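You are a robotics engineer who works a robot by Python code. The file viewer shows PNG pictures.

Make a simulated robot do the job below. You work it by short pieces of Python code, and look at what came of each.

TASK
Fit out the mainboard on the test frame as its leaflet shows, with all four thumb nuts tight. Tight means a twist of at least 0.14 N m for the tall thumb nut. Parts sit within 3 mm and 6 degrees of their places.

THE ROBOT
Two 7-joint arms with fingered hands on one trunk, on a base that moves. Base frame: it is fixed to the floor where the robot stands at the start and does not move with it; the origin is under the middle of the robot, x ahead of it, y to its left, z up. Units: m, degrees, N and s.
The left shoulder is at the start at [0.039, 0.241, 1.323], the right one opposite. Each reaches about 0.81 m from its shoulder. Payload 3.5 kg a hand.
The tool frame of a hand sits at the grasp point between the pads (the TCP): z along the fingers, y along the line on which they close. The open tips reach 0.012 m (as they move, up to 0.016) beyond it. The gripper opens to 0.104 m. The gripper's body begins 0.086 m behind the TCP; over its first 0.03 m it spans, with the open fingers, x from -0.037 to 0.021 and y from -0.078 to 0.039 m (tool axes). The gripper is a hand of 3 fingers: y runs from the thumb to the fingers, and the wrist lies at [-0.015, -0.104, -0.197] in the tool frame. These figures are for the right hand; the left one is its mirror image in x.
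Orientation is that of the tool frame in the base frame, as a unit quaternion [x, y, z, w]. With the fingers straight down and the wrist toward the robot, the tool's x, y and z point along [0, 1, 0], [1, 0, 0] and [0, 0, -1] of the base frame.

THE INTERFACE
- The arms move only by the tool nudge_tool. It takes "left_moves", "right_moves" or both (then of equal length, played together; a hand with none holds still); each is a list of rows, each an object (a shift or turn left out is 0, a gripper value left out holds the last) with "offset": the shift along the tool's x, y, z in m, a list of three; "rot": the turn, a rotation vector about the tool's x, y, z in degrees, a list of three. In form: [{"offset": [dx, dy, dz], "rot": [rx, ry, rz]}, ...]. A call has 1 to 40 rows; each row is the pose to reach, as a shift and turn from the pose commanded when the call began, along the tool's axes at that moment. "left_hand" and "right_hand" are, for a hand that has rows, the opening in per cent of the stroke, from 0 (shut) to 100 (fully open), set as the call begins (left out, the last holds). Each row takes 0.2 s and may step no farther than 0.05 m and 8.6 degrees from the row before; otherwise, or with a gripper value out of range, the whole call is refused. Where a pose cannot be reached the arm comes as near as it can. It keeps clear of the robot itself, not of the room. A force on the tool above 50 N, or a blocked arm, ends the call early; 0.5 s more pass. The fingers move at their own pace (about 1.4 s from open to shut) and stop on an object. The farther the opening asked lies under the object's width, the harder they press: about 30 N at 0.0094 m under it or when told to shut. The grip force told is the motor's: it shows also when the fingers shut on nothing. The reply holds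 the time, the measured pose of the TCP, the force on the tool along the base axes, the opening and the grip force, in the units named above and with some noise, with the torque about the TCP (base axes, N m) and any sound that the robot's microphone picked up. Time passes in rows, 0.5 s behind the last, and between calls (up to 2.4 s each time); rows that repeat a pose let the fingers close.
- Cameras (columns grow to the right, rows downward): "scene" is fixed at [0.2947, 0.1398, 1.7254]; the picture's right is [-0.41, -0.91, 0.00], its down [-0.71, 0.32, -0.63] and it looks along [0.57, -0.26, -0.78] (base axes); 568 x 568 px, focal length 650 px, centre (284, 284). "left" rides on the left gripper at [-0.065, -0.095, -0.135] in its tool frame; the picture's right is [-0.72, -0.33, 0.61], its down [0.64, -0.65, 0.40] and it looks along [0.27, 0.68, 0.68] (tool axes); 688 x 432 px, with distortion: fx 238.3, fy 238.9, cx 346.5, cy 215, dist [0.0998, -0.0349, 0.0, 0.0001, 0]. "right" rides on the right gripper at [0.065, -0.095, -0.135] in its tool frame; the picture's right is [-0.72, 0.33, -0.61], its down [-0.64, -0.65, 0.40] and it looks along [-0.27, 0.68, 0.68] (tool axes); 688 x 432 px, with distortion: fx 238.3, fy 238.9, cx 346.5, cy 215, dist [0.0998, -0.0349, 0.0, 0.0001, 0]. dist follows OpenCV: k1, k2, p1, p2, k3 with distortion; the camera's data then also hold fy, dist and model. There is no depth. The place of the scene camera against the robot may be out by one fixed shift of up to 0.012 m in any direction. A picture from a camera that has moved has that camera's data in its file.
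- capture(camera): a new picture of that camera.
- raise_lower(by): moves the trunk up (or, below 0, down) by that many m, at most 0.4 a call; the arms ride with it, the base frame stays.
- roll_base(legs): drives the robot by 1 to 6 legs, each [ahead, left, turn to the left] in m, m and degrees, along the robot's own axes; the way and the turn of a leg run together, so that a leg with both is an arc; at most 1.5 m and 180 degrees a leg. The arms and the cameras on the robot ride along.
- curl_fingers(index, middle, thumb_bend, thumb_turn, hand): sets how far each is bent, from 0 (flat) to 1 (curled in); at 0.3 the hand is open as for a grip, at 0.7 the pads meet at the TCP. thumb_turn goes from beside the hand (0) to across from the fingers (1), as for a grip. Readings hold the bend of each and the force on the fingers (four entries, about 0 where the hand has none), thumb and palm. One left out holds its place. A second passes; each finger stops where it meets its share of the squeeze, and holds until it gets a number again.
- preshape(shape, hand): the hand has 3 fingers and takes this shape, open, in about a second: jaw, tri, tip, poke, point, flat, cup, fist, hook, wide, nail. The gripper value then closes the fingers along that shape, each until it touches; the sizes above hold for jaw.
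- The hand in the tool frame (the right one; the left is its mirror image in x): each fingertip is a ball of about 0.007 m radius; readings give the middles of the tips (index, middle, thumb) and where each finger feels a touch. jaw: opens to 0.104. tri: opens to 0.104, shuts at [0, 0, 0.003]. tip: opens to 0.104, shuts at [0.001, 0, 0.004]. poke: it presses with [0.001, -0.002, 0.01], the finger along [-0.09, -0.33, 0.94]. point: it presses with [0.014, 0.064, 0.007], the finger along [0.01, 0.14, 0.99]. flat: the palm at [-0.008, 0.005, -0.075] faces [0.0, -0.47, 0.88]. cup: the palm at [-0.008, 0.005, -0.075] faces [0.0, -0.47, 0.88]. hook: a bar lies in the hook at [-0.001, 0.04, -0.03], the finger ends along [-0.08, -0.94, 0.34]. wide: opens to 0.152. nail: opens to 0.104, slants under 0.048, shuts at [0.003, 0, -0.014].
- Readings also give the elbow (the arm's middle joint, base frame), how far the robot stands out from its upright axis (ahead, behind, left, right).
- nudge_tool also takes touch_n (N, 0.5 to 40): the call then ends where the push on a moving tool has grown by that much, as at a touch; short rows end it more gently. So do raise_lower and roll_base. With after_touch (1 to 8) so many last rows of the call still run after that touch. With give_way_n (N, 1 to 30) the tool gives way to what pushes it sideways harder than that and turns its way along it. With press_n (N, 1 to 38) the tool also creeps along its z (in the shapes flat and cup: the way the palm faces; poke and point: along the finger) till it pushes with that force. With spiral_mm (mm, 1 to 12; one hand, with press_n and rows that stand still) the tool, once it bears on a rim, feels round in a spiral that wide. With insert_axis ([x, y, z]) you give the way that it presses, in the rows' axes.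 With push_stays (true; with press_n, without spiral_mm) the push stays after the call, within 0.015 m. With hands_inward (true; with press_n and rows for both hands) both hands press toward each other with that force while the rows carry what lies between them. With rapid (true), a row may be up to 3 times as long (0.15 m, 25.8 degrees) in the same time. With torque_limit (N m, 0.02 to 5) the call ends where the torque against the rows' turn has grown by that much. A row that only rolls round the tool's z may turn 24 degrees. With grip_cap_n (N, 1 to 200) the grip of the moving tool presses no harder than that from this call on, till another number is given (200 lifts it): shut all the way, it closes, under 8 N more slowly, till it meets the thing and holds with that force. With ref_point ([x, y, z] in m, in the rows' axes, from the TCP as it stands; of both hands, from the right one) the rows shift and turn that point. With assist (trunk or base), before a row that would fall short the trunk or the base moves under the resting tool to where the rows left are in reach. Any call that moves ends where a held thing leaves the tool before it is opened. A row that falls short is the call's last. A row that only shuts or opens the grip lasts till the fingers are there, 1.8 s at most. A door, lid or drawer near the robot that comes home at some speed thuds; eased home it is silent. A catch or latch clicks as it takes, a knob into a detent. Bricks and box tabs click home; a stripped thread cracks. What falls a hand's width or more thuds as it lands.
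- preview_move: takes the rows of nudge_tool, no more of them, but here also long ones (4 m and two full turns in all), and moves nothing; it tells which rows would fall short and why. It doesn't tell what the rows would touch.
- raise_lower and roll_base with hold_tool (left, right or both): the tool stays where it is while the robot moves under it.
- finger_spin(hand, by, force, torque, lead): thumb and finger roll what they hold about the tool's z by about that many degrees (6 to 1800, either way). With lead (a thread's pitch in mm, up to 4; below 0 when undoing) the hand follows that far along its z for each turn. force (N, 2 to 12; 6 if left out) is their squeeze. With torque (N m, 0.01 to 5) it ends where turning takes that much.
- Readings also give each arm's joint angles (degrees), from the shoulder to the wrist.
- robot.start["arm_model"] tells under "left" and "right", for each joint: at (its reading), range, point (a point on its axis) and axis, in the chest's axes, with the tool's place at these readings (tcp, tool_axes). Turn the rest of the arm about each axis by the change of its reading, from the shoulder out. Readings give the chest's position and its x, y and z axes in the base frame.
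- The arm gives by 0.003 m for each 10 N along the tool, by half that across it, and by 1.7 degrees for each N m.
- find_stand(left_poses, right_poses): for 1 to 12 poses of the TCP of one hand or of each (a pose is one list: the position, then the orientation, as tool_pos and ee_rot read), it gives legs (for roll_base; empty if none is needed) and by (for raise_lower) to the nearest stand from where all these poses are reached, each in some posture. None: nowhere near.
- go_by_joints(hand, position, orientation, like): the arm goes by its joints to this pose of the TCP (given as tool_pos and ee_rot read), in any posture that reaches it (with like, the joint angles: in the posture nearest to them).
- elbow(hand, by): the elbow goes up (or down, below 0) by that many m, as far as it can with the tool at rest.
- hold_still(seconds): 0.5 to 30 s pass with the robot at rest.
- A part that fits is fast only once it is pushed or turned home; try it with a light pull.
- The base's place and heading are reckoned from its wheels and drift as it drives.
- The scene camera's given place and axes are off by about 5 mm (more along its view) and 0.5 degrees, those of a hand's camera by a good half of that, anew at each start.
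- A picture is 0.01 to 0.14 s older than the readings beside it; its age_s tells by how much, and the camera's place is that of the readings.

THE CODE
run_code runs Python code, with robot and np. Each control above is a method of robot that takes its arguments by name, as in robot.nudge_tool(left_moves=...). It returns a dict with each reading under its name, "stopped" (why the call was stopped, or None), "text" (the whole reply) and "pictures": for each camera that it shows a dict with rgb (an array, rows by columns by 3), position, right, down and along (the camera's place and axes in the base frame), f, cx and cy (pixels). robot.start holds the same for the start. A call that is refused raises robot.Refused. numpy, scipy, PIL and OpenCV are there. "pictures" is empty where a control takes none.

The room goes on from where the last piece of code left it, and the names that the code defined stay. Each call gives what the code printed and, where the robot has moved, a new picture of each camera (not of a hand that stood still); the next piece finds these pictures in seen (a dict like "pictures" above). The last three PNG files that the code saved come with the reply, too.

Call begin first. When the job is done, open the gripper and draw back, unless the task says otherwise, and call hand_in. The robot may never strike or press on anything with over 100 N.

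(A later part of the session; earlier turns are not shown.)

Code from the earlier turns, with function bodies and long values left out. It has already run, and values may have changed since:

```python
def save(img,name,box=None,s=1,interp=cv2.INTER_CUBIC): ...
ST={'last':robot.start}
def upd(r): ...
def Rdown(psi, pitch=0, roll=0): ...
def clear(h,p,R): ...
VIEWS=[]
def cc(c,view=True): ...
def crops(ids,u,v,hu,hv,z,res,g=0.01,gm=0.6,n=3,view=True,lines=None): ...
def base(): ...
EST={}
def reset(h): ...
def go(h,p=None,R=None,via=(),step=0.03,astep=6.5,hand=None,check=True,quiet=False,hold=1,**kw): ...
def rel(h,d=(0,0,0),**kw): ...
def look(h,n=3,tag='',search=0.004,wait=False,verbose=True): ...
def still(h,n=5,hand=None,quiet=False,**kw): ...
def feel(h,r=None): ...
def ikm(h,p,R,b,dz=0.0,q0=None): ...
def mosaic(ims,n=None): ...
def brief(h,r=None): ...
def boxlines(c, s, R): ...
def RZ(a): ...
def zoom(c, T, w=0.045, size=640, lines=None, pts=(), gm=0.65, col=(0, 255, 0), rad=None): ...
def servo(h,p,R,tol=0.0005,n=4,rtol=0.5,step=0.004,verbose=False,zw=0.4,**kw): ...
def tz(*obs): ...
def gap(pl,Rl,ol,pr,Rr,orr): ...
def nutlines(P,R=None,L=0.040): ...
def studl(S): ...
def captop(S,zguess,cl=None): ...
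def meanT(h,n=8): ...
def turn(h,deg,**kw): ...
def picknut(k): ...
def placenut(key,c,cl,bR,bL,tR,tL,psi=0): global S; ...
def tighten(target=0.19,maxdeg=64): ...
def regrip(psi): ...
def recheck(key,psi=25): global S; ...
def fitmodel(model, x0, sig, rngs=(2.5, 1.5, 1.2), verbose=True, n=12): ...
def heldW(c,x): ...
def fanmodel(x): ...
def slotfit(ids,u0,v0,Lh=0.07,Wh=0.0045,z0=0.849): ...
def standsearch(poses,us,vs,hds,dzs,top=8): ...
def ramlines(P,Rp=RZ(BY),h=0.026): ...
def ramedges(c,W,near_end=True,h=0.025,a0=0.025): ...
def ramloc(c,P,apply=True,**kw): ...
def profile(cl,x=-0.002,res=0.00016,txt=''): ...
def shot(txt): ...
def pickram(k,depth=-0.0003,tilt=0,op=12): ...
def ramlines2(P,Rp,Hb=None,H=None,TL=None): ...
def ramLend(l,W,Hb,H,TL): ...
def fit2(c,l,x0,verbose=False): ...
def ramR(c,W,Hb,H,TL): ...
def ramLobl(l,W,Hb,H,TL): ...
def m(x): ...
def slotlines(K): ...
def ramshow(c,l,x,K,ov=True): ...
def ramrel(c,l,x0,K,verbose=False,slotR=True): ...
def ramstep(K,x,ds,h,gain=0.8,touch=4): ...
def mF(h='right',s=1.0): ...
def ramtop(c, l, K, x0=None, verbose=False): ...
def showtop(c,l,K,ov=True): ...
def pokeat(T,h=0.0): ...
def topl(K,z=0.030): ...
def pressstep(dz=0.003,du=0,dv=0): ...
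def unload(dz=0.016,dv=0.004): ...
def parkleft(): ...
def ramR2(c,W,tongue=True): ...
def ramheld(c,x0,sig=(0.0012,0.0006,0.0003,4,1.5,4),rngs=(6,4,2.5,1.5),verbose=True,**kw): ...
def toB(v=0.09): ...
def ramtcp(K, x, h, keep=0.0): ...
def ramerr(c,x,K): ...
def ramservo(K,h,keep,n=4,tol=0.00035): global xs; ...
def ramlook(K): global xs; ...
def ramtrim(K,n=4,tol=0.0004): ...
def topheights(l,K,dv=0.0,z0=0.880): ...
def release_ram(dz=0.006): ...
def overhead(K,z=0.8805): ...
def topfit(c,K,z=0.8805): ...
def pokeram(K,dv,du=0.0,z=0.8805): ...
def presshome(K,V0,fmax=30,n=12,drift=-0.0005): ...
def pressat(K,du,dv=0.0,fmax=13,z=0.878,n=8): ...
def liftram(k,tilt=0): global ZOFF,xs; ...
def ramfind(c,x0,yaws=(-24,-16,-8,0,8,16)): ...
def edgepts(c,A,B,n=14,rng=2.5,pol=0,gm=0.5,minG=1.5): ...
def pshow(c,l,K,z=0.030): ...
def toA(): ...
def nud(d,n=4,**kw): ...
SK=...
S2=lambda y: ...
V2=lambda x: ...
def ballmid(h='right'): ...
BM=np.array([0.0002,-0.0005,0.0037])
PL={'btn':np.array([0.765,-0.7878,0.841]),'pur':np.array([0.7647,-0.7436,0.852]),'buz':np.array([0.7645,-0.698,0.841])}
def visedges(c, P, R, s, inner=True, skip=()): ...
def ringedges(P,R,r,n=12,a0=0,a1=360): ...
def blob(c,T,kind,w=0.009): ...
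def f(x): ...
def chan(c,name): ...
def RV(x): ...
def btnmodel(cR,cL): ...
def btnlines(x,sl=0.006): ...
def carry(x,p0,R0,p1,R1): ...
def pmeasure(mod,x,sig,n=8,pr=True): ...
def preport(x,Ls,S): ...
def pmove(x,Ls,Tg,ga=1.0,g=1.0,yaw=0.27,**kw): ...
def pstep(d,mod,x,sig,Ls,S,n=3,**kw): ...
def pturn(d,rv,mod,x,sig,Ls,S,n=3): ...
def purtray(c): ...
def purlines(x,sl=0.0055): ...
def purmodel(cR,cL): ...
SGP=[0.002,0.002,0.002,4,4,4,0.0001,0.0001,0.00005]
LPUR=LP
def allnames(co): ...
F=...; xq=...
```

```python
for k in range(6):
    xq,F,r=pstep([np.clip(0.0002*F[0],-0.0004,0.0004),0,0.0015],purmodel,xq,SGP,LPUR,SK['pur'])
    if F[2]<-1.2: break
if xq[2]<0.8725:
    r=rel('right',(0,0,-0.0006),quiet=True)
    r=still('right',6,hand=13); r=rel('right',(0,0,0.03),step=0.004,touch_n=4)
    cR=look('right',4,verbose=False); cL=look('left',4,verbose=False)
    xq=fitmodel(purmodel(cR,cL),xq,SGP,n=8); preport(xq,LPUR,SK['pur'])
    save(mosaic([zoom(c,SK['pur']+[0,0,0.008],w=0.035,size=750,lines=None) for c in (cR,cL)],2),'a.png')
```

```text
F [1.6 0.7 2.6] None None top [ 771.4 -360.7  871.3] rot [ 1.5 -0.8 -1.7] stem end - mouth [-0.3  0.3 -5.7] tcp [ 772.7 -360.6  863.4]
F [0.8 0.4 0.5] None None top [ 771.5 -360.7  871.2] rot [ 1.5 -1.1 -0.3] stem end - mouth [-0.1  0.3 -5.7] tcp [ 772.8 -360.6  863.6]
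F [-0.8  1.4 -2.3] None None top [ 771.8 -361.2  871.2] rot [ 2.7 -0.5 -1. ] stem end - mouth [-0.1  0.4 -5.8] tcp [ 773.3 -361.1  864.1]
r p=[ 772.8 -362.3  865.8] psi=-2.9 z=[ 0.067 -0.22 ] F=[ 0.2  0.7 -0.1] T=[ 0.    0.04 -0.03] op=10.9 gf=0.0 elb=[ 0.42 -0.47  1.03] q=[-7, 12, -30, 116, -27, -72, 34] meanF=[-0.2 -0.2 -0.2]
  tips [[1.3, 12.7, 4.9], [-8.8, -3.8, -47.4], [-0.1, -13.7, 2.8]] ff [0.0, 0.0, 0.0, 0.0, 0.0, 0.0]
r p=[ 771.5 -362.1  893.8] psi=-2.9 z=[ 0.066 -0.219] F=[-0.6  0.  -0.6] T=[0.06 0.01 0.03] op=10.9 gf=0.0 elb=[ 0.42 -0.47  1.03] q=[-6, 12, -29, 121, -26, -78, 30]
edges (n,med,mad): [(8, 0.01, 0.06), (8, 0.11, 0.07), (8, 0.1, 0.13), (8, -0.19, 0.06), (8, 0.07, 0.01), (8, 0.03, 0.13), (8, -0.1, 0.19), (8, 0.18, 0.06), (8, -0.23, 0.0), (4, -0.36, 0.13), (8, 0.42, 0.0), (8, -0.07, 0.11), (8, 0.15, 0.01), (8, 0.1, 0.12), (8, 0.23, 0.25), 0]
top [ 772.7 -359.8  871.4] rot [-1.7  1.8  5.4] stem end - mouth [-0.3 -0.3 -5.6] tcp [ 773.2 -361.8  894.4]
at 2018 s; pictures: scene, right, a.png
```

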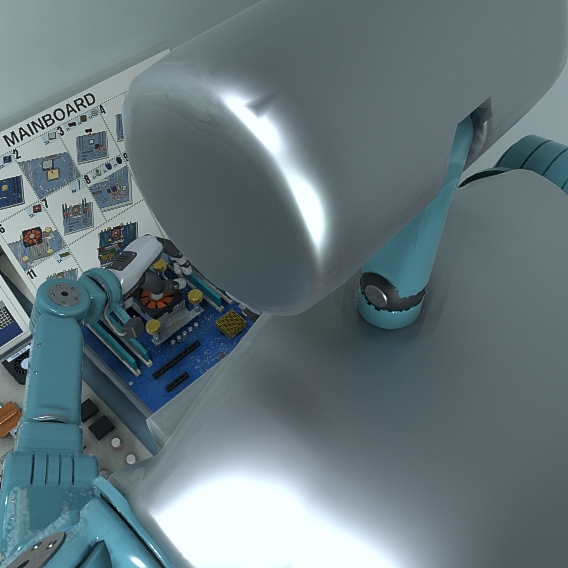

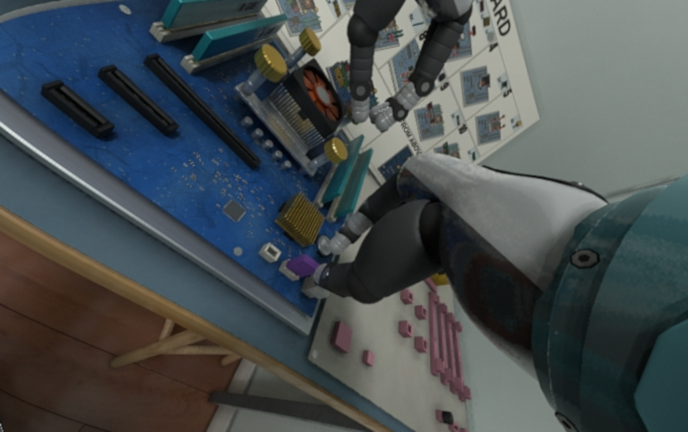

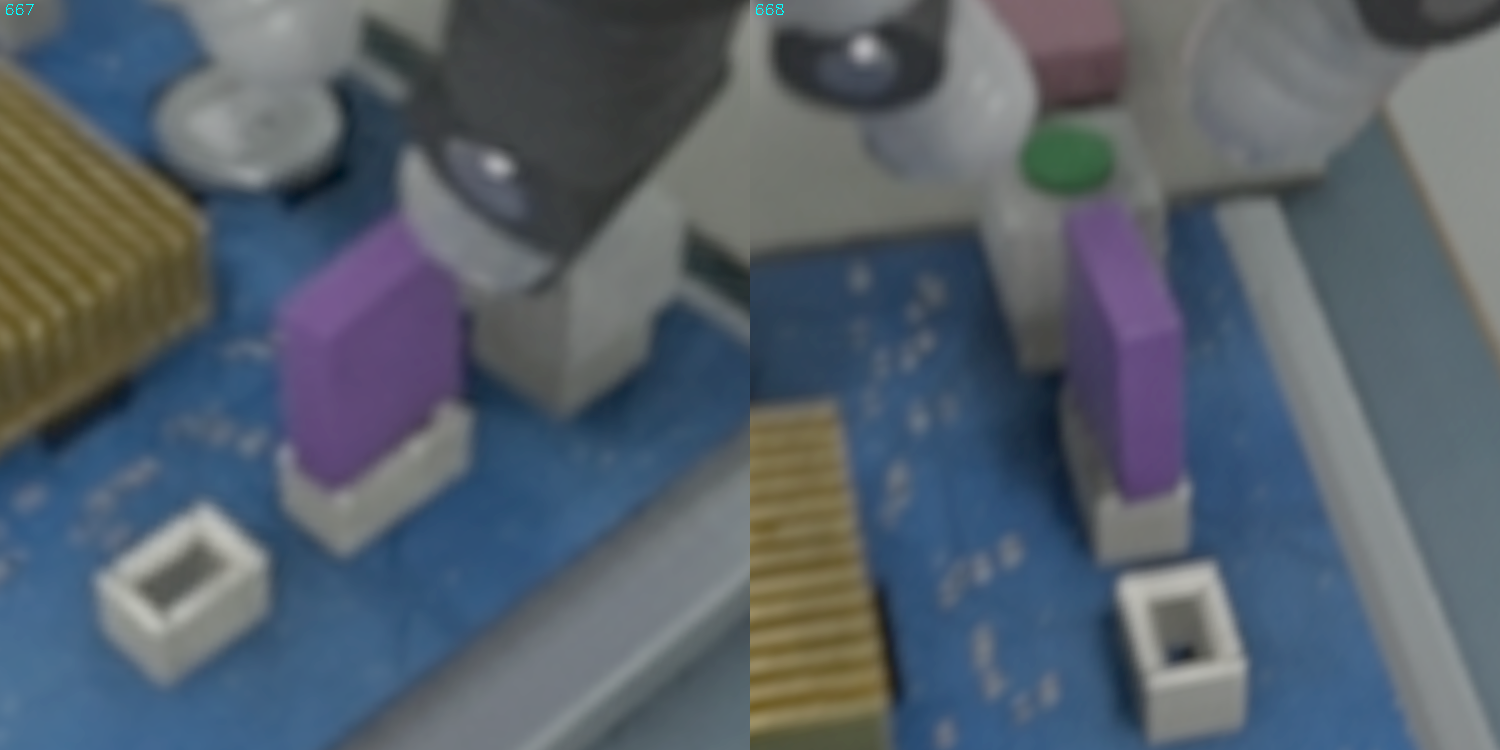

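```python
RB=Rdown(20,6,-10)
G=PL['buz']+[0,0,-0.0042]
print(clear('right',G,RB),ikm('right',G,RB,base(),0,ST['last']['right_joint angles']),ikm('right',[0.772,-0.336,0.862],RB,base(),0,ST['last']['right_joint angles']),gap(EST['left'][0],EST['left'][1],0.006,np.array([0.772,-0.336,0.88]),RB,0.016))
r=go('right',[0.772,-0.45,0.91],Rdown(5,5,-10),via=[([0.772,-0.362,0.91],EST['right'][1])],step=0.02,quiet=True,hand=27); c=look('right',3,verbose=False)
r=go('right',G-RB.apply(BM)+[0,0,0.024],RB,via=[([0.767,-0.66,0.90],RB)],step=0.025,quiet=True); c1=look('right',4)
def cyledges(c,P,R,r,h,n=3,top=True,bot=True):
    o=cc(c)['position']; q=R.inv().apply(o-P); a=np.degrees(np.arctan2(q[1],q[0])); E=[]; D=lambda t: R.apply([np.cos(np.radians(t)),np.sin(np.radians(t)),0]); Z=R.apply([0,0,1.])
    for s in (1,-1): E.append(('side%+d'%s,P+r*D(a+s*87)-Z*0.0015,P+r*D(a+s*87)-Z*(h-0.0015),-D(a+s*87)))
    for nm,z,a0 in (('top',0,a+100),('bot',h,a-80)):
        for k,(_,A,B) in enumerate(ringedges(P-Z*z,R,r,6,a0,a0+160)): E.append((nm+str(k),A,B,(P-Z*z-(A+B)/2)/r))
    return E
def buztray(c):
    return lambda x: [(c,A,B,('dark',I)) for nm,A,B,I in cyledges(c,x[:3],RZ(0),x[3],x[4]) if not nm.startswith('bot')]
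xz=fitmodel(buztray(c1),np.r_[PL['buz'],0.007,0.012],[0.002,0.002,0.0004,0.0003,0.0001],n=5); print(np.round(xz*1e3,1))
def cyllines(P,R,r,h):
    t=np.linspace(0,2*np.pi,25); return [[P+R.apply([r*np.cos(k),r*np.sin(k),-z]) for k in t] for z in (0,h)]
save(mosaic([zoom(c,PL['buz']-[0,0,0.005],w=0.025,size=600,lines=cyllines(P,RZ(0),xz[3],0.0115)) for c,P in ((c1,xz[:3]),(VIEWS[386],PL['buz']),(VIEWS[599],PL['buz']))],3),'a.png')
```

```text
{'leaf': 9, 'wall': 0.094, 'low': 0.814} {'err': 0.0, 'marg': 44, 'q': [-21, 48, 10, 86, 78, -31, -52], 'elb': [0.39, -0.65, 1.13]} {'err': 0.0, 'marg': 25, 'q': [-7, 23, -32, 118, -10, -59, 20], 'elb': [0.42, -0.53, 1.04]} 0.06544998382980625
locate 670 r [0, 24] inl 22 med 0.11 dTCP mm [-0.85  0.64 -0.89] drot [0.08 0.13 0.02]
  vis p [ 762.71 -695.69  864.74] est err [ 0.74 -1.27  0.06] psi 19.75 [ 0.1533 -0.123 ]
edges (n,med,mad): [(2, 0.48, 0.37), (5, -0.06, 0.0), (2, -0.78, 0.12), (5, 0.07, 0.12), (5, 0.05, 0.12), (5, 0.04, 0.0), (5, -0.08, 0.0), (5, 0.05, 0.0)]
[ 765.6 -698.5  841.     6.6   12. ]
at 2023 s; pictures: scene, right, a.png
```

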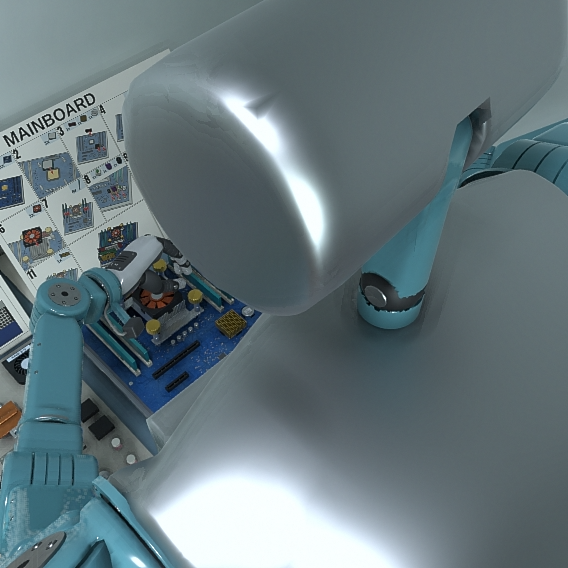

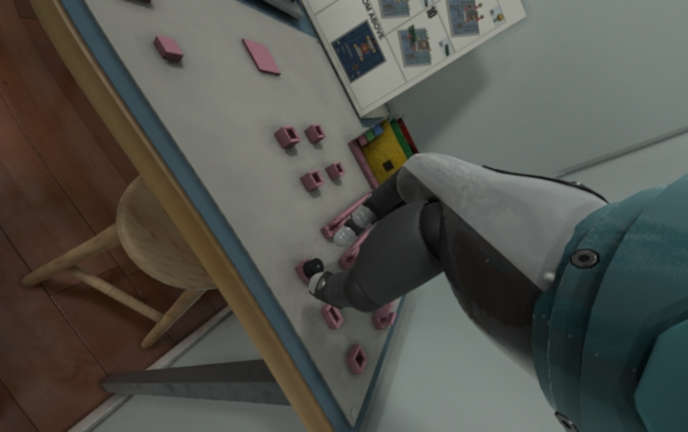

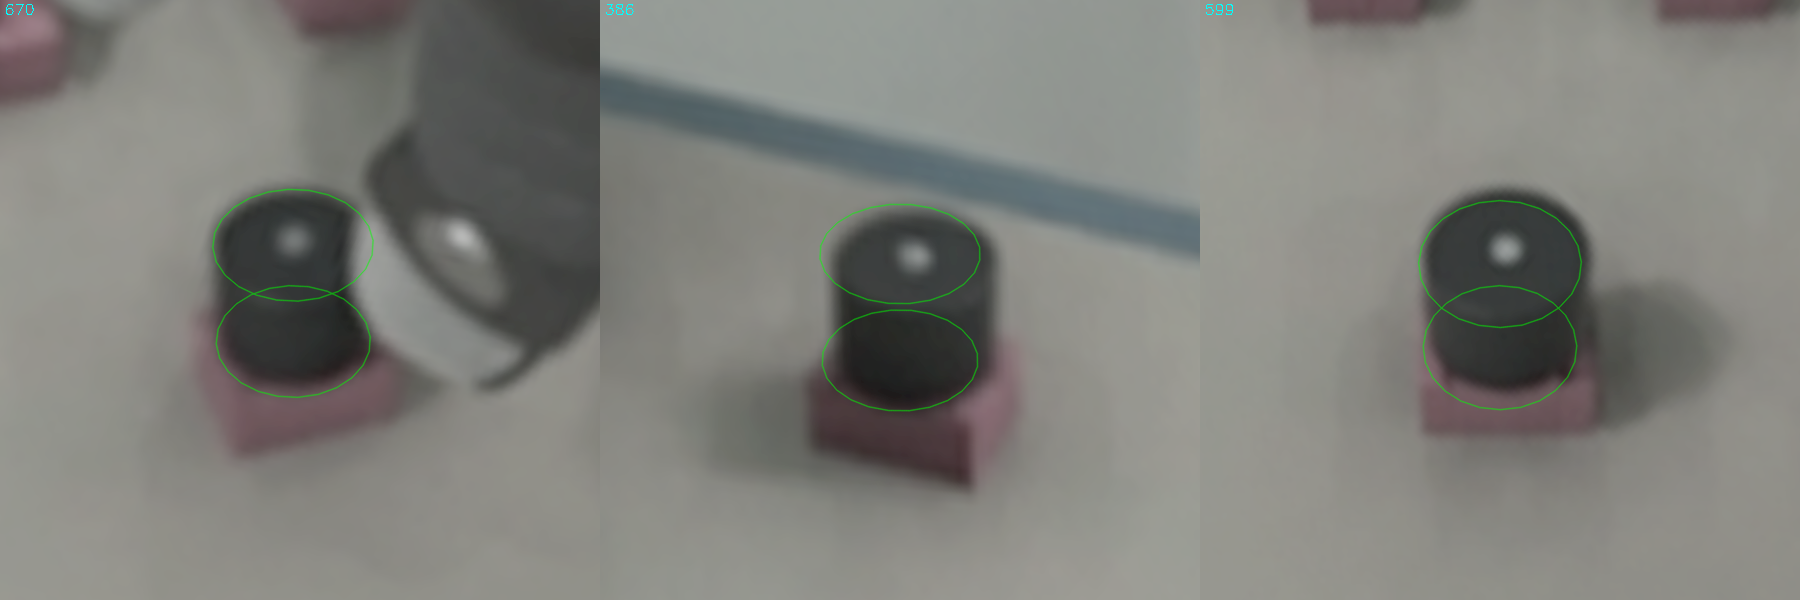

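```python
BM2=np.array([0.0010,-0.0007,0.0035]); G=np.array([0.7654,-0.6985,0.8368])
c2=servo('right',G-RB.apply(BM2),RB,tol=0.0006,n=3,touch_n=4); feel('right')
xz=fitmodel(buztray(c2),np.r_[0.7655,-0.6985,0.841,0.0066,0.011],[0.002,0.002,0.0004,0.0002,0.0001],n=5); print(np.round(xz*1e3,1),'pinch',np.round((EST['right'][0]+EST['right'][1].apply(BM2))*1e3,1))
save(mosaic([zoom(c2,PL['buz']-[0,0,0.005],w=0.025,size=600,lines=l) for l in (cyllines(xz[:3],RZ(0),xz[3],0.011),None)],3),'a.png')
```

```text
servo 3 p [ 766.27 -699.47  840.44] err [ 0.44 -0.72 -0.04] rot [-0.02 -0.09  0.33] F [-0.1  0.   0.2]
  tips [[-0.4, 21.1, 3.6], [-8.8, -3.8, -47.4], [-0.6, -22.4, 3.3]] ff [0.0, 0.1, 0.1, 0.0, 0.1, 0.0]
edges (n,med,mad): [(5, 0.15, 0.13), (5, 0.06, 0.0), (5, 0.07, 0.0), (5, 0.07, 0.0), (5, 0.06, 0.0), (5, 0.06, 0.0), (5, -0.07, 0.0), (5, -0.07, 0.12)]
[ 766.  -698.9  841.     6.6   11. ] pinch [ 765.8 -699.2  836.8]
at 2026 s; pictures: scene, right, a.png
```

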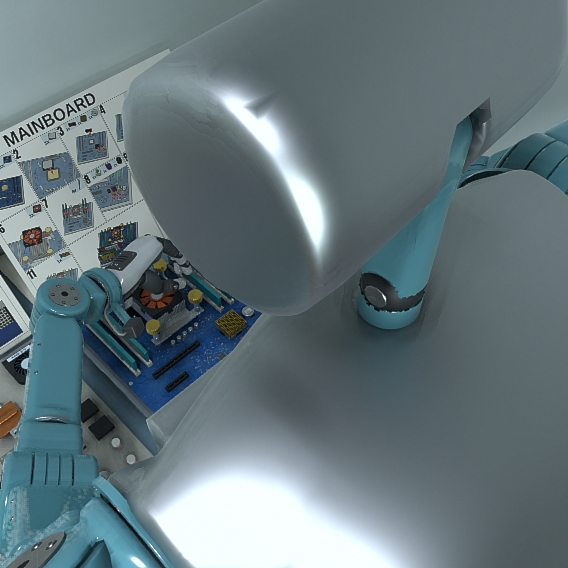

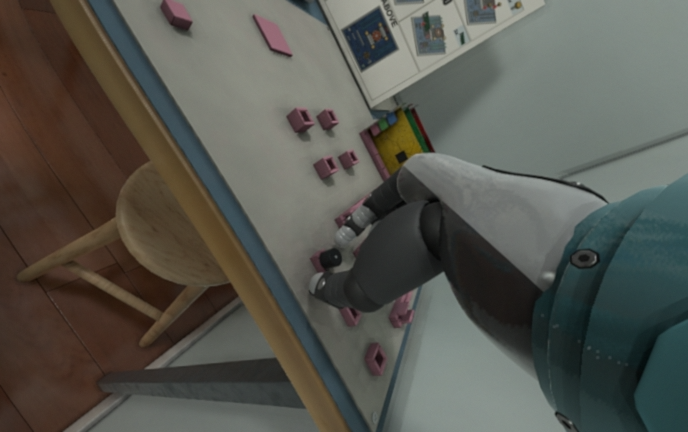

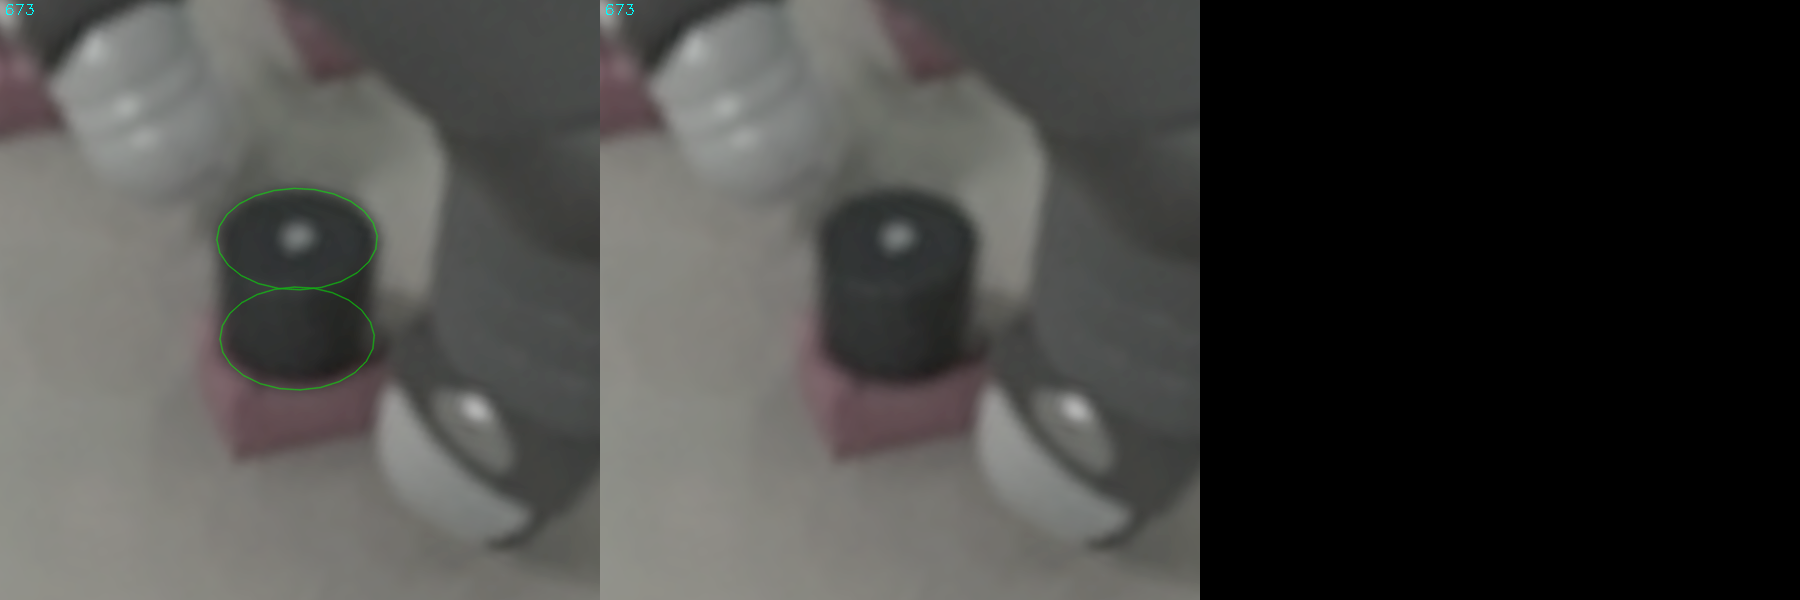

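```python
r=still('right',9,hand=0,grip_cap_n=14); F=mF(s=0.5); print(np.round(F,1)); cg=look('right',4,verbose=False)
x0=np.r_[xz[:3],0,0,0.27,0.010,0.0066]; ST['pp']=(EST['right'][0].copy(),EST['right'][1])
r=rel('right',(0,0,0.012),step=0.002,touch_n=8); feel('right'); ch=look('right',4,verbose=False)
save(mosaic([zoom(c,xz[:3]+[0,0,dz-0.005],w=0.025,size=600,lines=cyllines(xz[:3]+[0,0,dz],RZ(0),xz[3],0.010)) for c,dz in ((cg,0),(ch,0.012))],2),'a.png')
```

```text
r p=[ 765.3 -700.8  840.9] psi=20.3 z=[ 0.158 -0.132] F=[-1.5 -1.5  0. ] T=[-0.03  0.03 -0.01] op=10.5 gf=14.3 elb=[ 0.46 -0.72  1.24] q=[0, 78, -45, 85, 51, 3, 8] {'right_touch': [[0.0013, 0.0077, 0.0026], None, [0.0014, -0.0062, 0.0031]]} meanF=[-0.7 -0.7  0.1]
  tips [[1.1, 11.9, 2.6], [-7.9, -3.0, -57.2], [0.2, -11.0, 2.6]] ff [10.4, 0.0, 0.0, 0.0, 12.3, 0.1]
[-1.9 -1.6 -0.2]
r p=[ 764.3 -699.8  852. ] psi=20.4 z=[ 0.159 -0.13 ] F=[-0.2  0.1  0.3] T=[ 0.01  0.05 -0.02] op=11.2 gf=13.8 elb=[ 0.46 -0.72  1.25] q=[-4, 79, -41, 87, 53, 2, 7] {'right_touch': [[0.0026, 0.0077, 0.003], None, [0.0022, -0.0061, 0.0023]]}
  tips [[1.1, 11.9, 2.6], [-7.9, -3.0, -57.2], [0.9, -11.8, 2.8]] ff [11.8, 0.0, 0.1, 0.0, 11.9, 0.1]
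at 2031 s; pictures: scene, right, a.png
```

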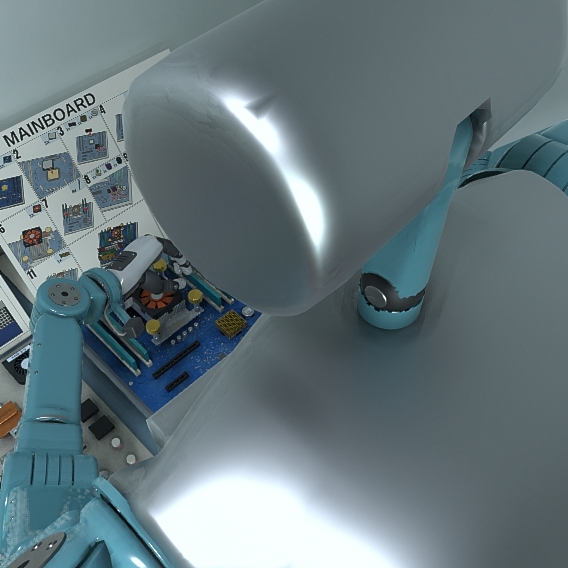

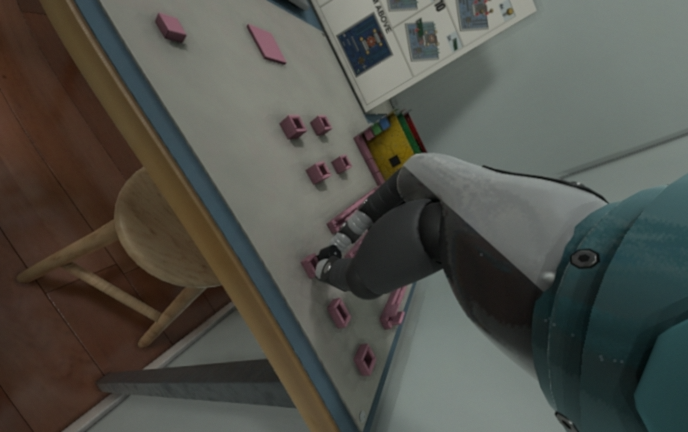

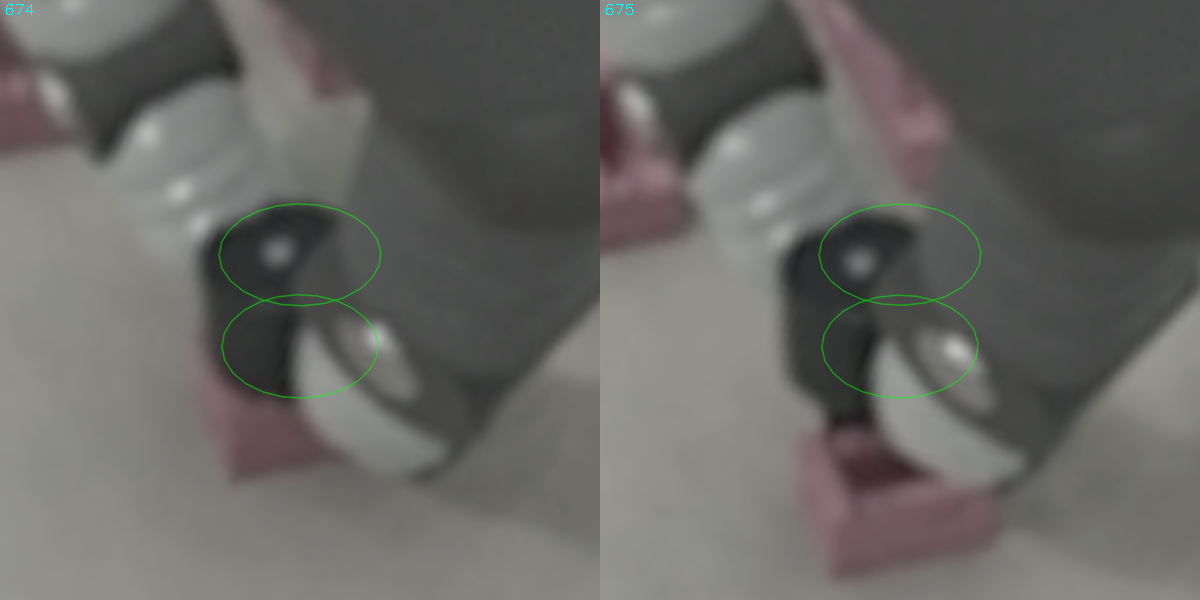

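```python
r=rel('right',(0,0.005,0.04),step=0.01)
r=upd(robot.elbow(hand='right',by=-0.12)); print(brief('right',r)); reset('right'); feel('right')
r=go('right',[0.772,-0.43,0.91],RB,step=0.02); c=look('right',3); feel('right')
```

```text
r p=[ 765.6 -695.   891.8] psi=20.4 z=[ 0.158 -0.132] F=[-0.7 -0.1 -0.1] T=[ 0.01 -0.   -0.02] op=11.2 gf=14.0 elb=[ 0.44 -0.72  1.27] q=[-36, 83, -6, 96, 54, -1, 7] {'right_touch': [[0.0018, 0.0083, 0.0025], None, [0.0026, -0.0061, 0.0031]]}
r p=[ 763.9 -694.3  893.9] psi=20.3 z=[ 0.156 -0.131] F=[-0.4 -0.1  0.6] T=[ 0.02 -0.04  0.04] op=11.2 gf=14.2 elb=[ 0.38 -0.67  1.16] q=[-28, 52, 17, 96, 73, -34, -39] {'right_touch': [[0.0023, 0.0079, 0.0033], None, [0.0017, -0.0057, 0.0027]]}
  tips [[1.1, 11.9, 2.6], [-7.9, -3.0, -57.2], [0.9, -11.8, 2.8]] ff [11.7, 0.0, 0.0, 0.0, 11.7, 0.0]
r p=[ 773.4 -429.9  908.5] psi=20.2 z=[ 0.157 -0.132] F=[-0.5 -0.4 -0.4] T=[-0.   -0.01 -0.02] op=11.2 gf=13.9 elb=[ 0.39 -0.53  1.05] q=[-15, 20, -5, 127, 10, -61, -4] {'right_touch': [[0.0021, 0.0079, 0.0029], None, [0.0016, -0.0058, 0.0022]]}
locate 676 r [39, 36] inl 75 med 0.14 dTCP mm [0.39 0.08 0.27] drot [ 0.   -0.02 -0.09]
  vis p [ 775.39 -429.35  908.84] est err [-2.45 -0.61  0.17] psi 20.12 [ 0.1568 -0.1281]
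  tips [[1.1, 11.9, 2.6], [-7.9, -3.0, -57.2], [0.9, -11.8, 2.8]] ff [11.6, 0.0, 0.1, 0.0, 11.6, 0.0]
at 2038 s; pictures: scene, right
```

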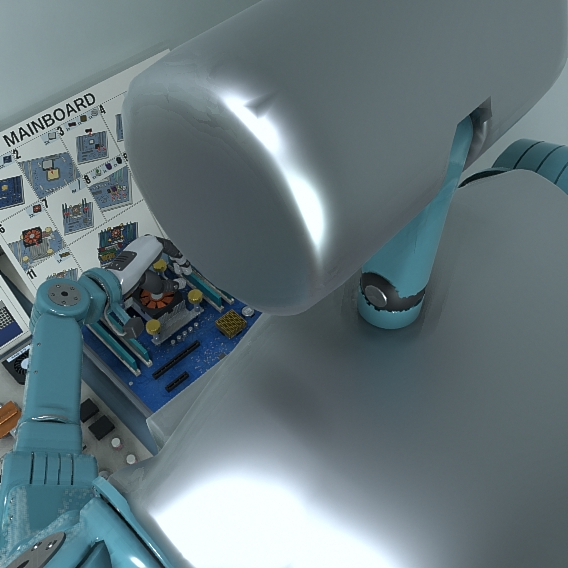

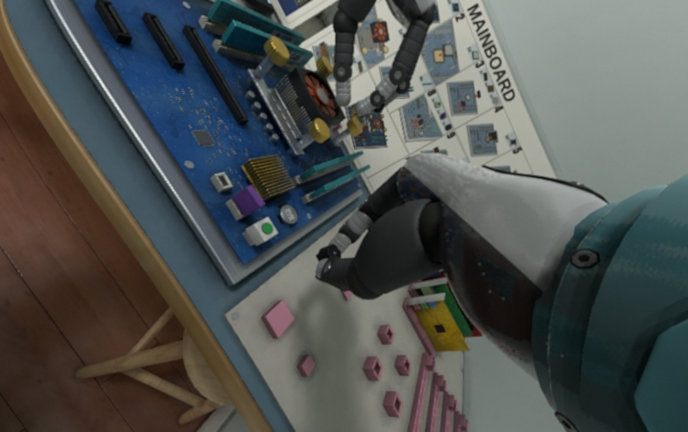

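```python
cA=VIEWS[676]
r=go('right',[0.772,-0.375,0.945],RB,step=0.015,quiet=True); cR=look('right',6); cL=look('left',6); feel('right')
x0=carry(x0,*ST['pp'],*EST['right'][:2]); ST['pp']=(EST['right'][0].copy(),EST['right'][1])
def buzlines(x,sl=0.0055): return cyllines(x[:3],RV(x),x[7],x[6])+boxlines(x[:3]+RV(x).apply([0,0,-x[6]]),(0.0035,0.0075,sl),RV(x))+boxlines(SK['buz'],(0.0095,0.0135,0.007),RZ(0.27))[:1]
T=x0[:3]-[0,0,0.008]
save(mosaic([zoom(c,T,w=0.02,size=600,lines=l) for l in (None,buzlines(x0)) for c in (cR,cL)],2),'a.png')
save(mosaic([crops([676],0.775,-0.36,0.022,0.045,z,0.00012,n=1) for z in (0.8714,0.862)],2),'b.png')
```

```text
locate 677 r [45, 24] inl 69 med 0.11 dTCP mm [-0.86  0.39 -0.13] drot [ 0.06 -0.01 -0.01]
  vis p [ 770.94 -375.2   945.22] est err [ 0.79  0.2  -0.33] psi 19.79 [ 0.1533 -0.1262]
locate 678 l [26, 5] inl 29 med 0.12 dTCP mm [-0.39  0.5  -0.66] drot [ 0.11  0.18 -0.04]
  vis p [ 892.6  -315.29  932.18] est err [-0.    0.01 -0.04] psi -58.17 [-0.1129 -0.5702]
  tips [[1.1, 11.9, 2.6], [-7.9, -3.0, -57.2], [0.9, -11.8, 2.8]] ff [11.6, 0.1, 0.1, 0.1, 11.6, 0.0]
at 2039 s; pictures: scene, right, a.png, b.png
```

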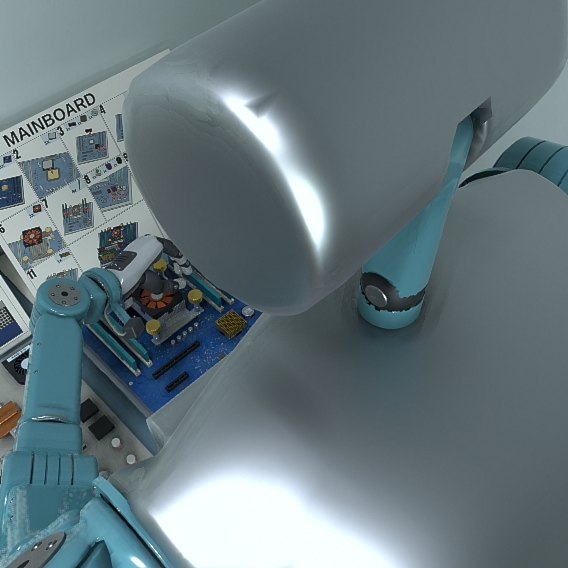

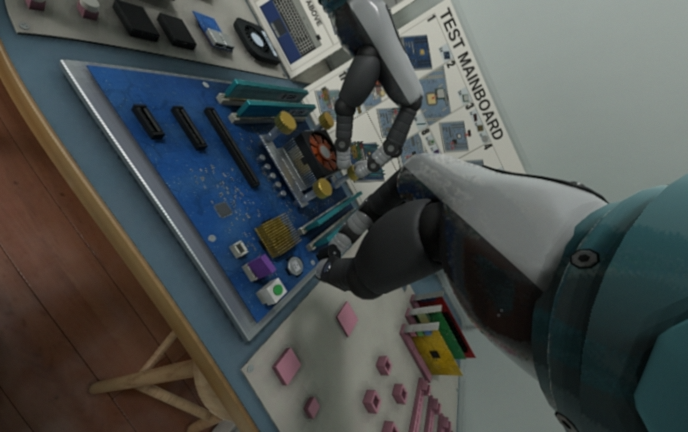

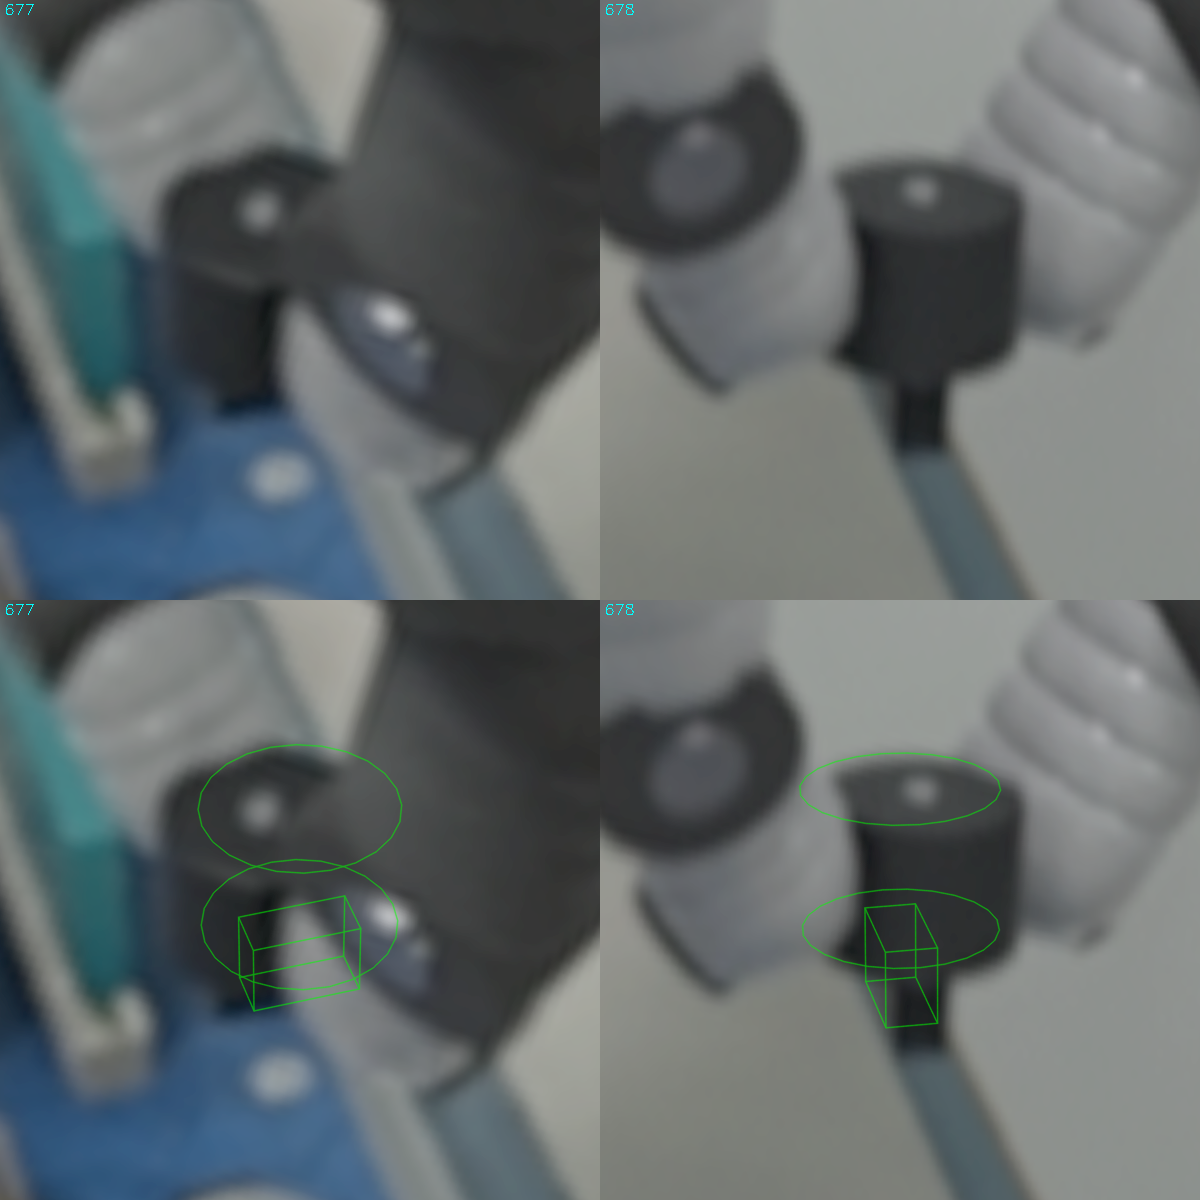

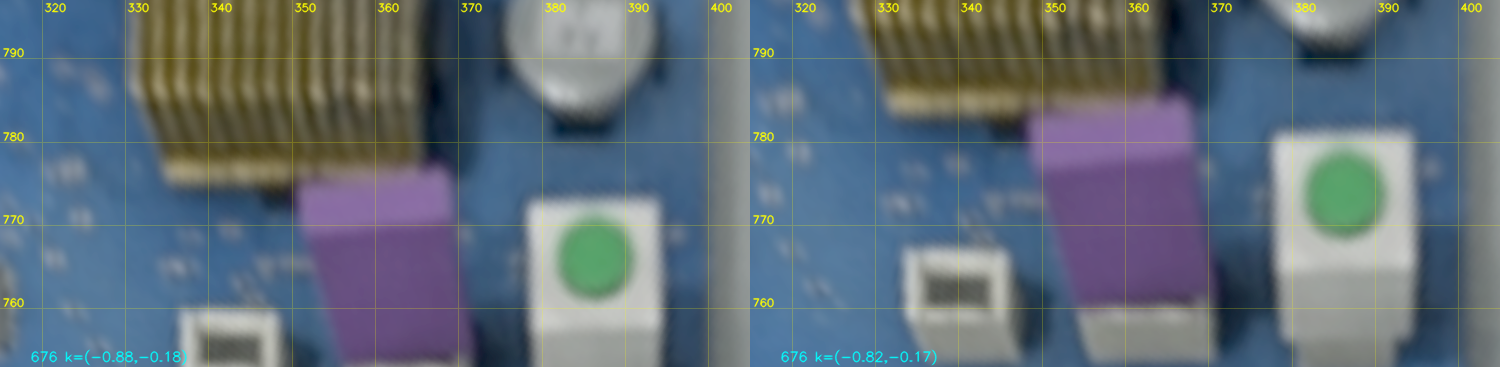

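```python
def buzmodel(cR,cL,stem=True):
    def m(x):
        P=x[:3]; R=RV(x); h,r,sl,st,sw=x[6:11]; V=lambda *k: P+R.apply(k); E=[]; I=lambda *k:('dark',R.apply(np.array(k,float)))
        for nm,A,B,In in cyledges(cL,P,R,r,h):
            if nm in ST['useL']: E.append((cL,A,B,('dark',In)))
        for nm,A,B,In in cyledges(cR,P,R,r,h):
            if nm in ST['useR']: E.append((cR,A,B,('dark',In)))
        for c in (cR,cL):
            for _,A,B in ringedges(V(0,0,0.0002),R,0.00115,4,45,405): E.append((c,A,B,('white',(P-(A+B)/2)/0.001)))
        if stem:
            a,b=st/2,sw/2; z1=-h-sl
            E.append((cL,V(a*0.6,b,z1),V(-a*0.6,b,z1),I(0,0,1)))
            for nm,A,B in visedges(cL,V(0,0,-h-0.0028),R,(st,sw,sl-0.0028),inner=False):
                if nm[0]=='x': E.append((cL,A,B,('dark',(V(0,0,-h-0.004)-(A+B)/2)/0.002)))
            E.append((cR,V(-a,b-0.0006,z1),V(-a,b-0.0035,z1),I(0,0,1)))
        return E
    return m
ST['useL']=['side+1','top1','top2','top3','top0','bot1','bot4','bot5']; ST['useR']=['side-1','top3','top4','top5','bot0','bot1']
print(tz((cR['id'],(258,211)),(cL['id'],(320,190))))
xz=np.r_[np.array(tz((cR['id'],(258,211)),(cL['id'],(320,190)))[0])/1e3,0,0,-10,0.010,0.0066,0.0058,0.0034,0.0074]
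m=buzmodel(cR,cL)
xz=fitmodel(m,xz,[0.002,0.002,0.002,6,6,8,0.0007,0.0002,0.0007,0.0002,0.0002],n=5,rngs=(2,1.3,1)); print(np.round(xz[:3]*1e3,1),np.round(xz[3:6],1),np.round(xz[6:]*1e3,1))
def buzlines(x): return cyllines(x[:3],RV(x),x[7],x[6])+boxlines(x[:3]+RV(x).apply([0,0,-x[6]]),(x[9],x[10],x[8]),RV(x))+boxlines(SK['buz'],(0.0095,0.0135,0.007),RZ(0.27))[:1]
save(mosaic([zoom(c,T,w=0.02,size=600,lines=l) for c in (cR,cL) for l in (buzlines(xz),[[e[1],e[2]] for e in m(xz) if e[0] is c])],2),'a.png')
```

```text
(array([ 770.5, -371.3,  946.7]), 0.2)
edges (n,med,mad): [(5, -0.23, 0.13), (5, -0.08, 0.13), (5, -0.46, 0.12), (5, -0.08, 0.0), (5, 0.03, 0.0), (5, 0.24, 0.0), (5, 0.02, 0.0), (5, -0.11, 0.12), (5, -0.5, 0.13), (5, 0.14, 0.12), (5, 0.53, 0.0), (5, 0.52, 0.12), (5, -0.23, 0.0), (3, 0.01, 0.13), (5, -0.09, 0.0), (5, -0.04, 0.0), (5, -0.03, 0.0), (1, 0.79, 0.0), (5, 0.19, 0.0), (5, -0.05, 0.0), (3, 0.81, 0.0), (5, -0.57, 0.12), 0, (2, -0.18, 0.0), (5, -0.02, 0.0), (5, 0.04, 0.0)]
[ 770.5 -371.6  946. ] [-2.3  0.2 -7.2] [10.1  6.6  5.6  3.4  7.4]
at 2039 s; pictures: a.png
```

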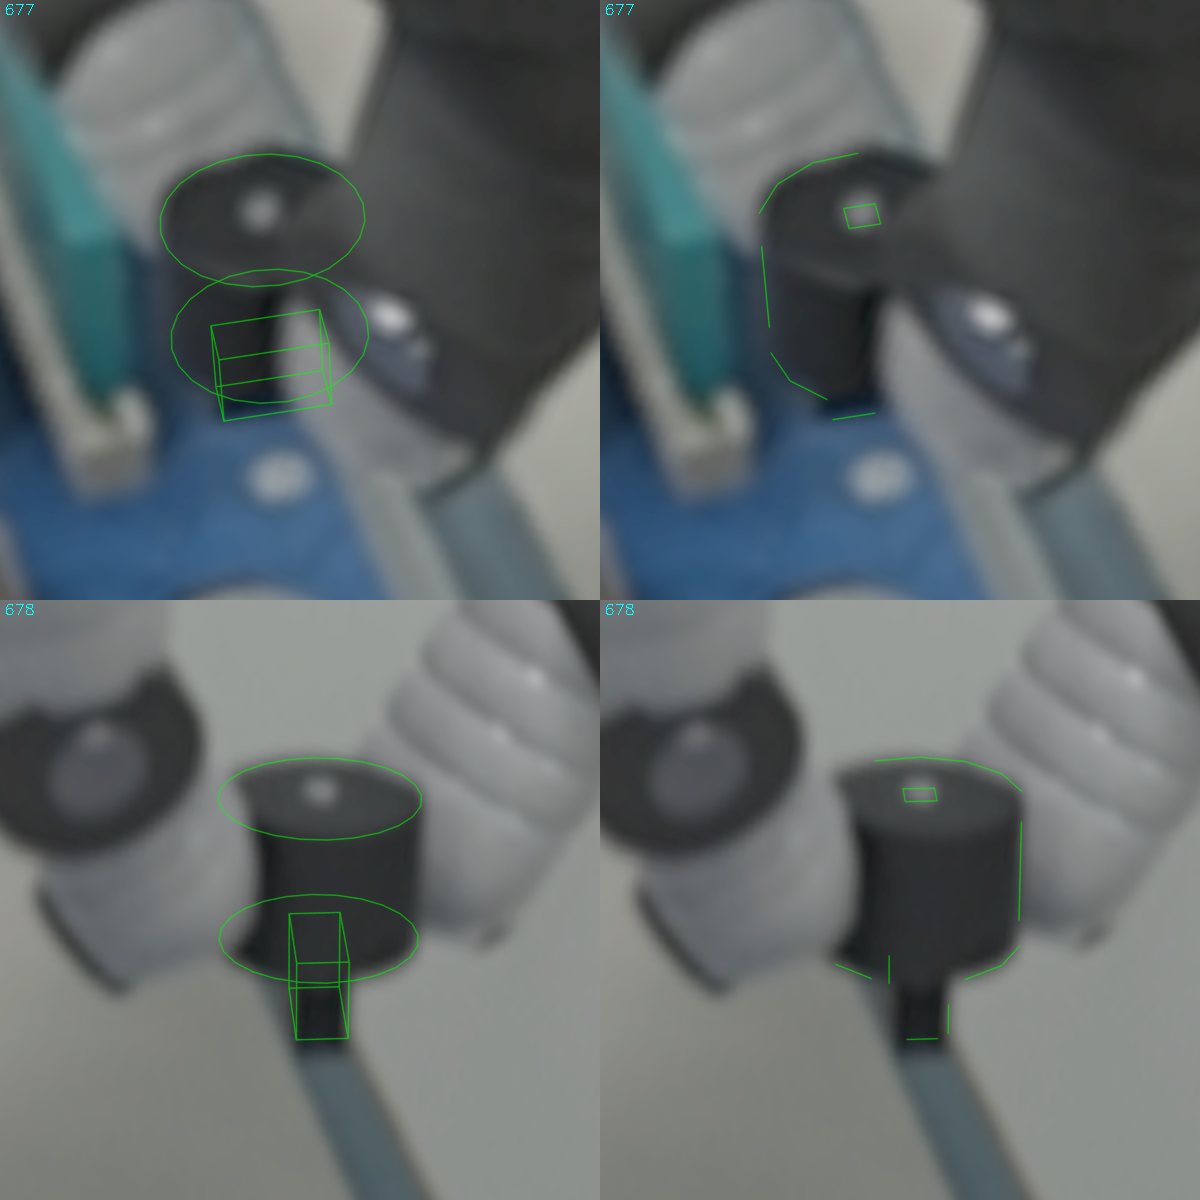

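```python
BZ=[(cR,cL,EST['right'][0].copy(),EST['right'][1])]
for psi,p in ((20,[0.772,-0.44,0.965]),(45,[0.772,-0.42,0.965]),(-8,[0.772,-0.43,0.965])):
    R=Rdown(psi,6,-10); print('gap',round(gap(EST['left'][0],EST['left'][1],0.006,np.array(p),R,0.016),3))
    r=go('right',p,R,step=0.015,astep=4,quiet=True); cR=look('right',6,verbose=False); cL=look('left',6,verbose=False); feel('right')
    BZ.append((cR,cL,EST['right'][0].copy(),EST['right'][1]))
ims=[]
for j in (0,1):
    for k in BZ[1:]:
        y=carry(xz,BZ[0][2],BZ[0][3],k[2],k[3]); ims.append(zoom(k[j],y[:3]-[0,0,0.008],w=0.016,size=560,lines=buzlines(y)[:-1]))
save(mosaic(ims,3),'a.png')
```

```text
gap 0.125
  tips [[1.1, 11.9, 2.6], [-7.9, -3.0, -57.2], [0.9, -11.8, 2.8]] ff [11.6, 0.1, 0.0, 0.0, 11.5, 0.0]
gap 0.116
  tips [[1.1, 11.9, 2.6], [-7.9, -3.0, -57.2], [0.9, -11.8, 2.8]] ff [11.6, 0.0, 0.0, 0.0, 11.6, 0.0]
gap 0.123
  tips [[1.1, 11.9, 2.6], [-7.9, -3.0, -57.2], [0.9, -11.8, 2.8]] ff [11.5, 0.0, 0.0, 0.0, 11.4, 0.0]
at 2046 s; pictures: scene, right, a.png
```

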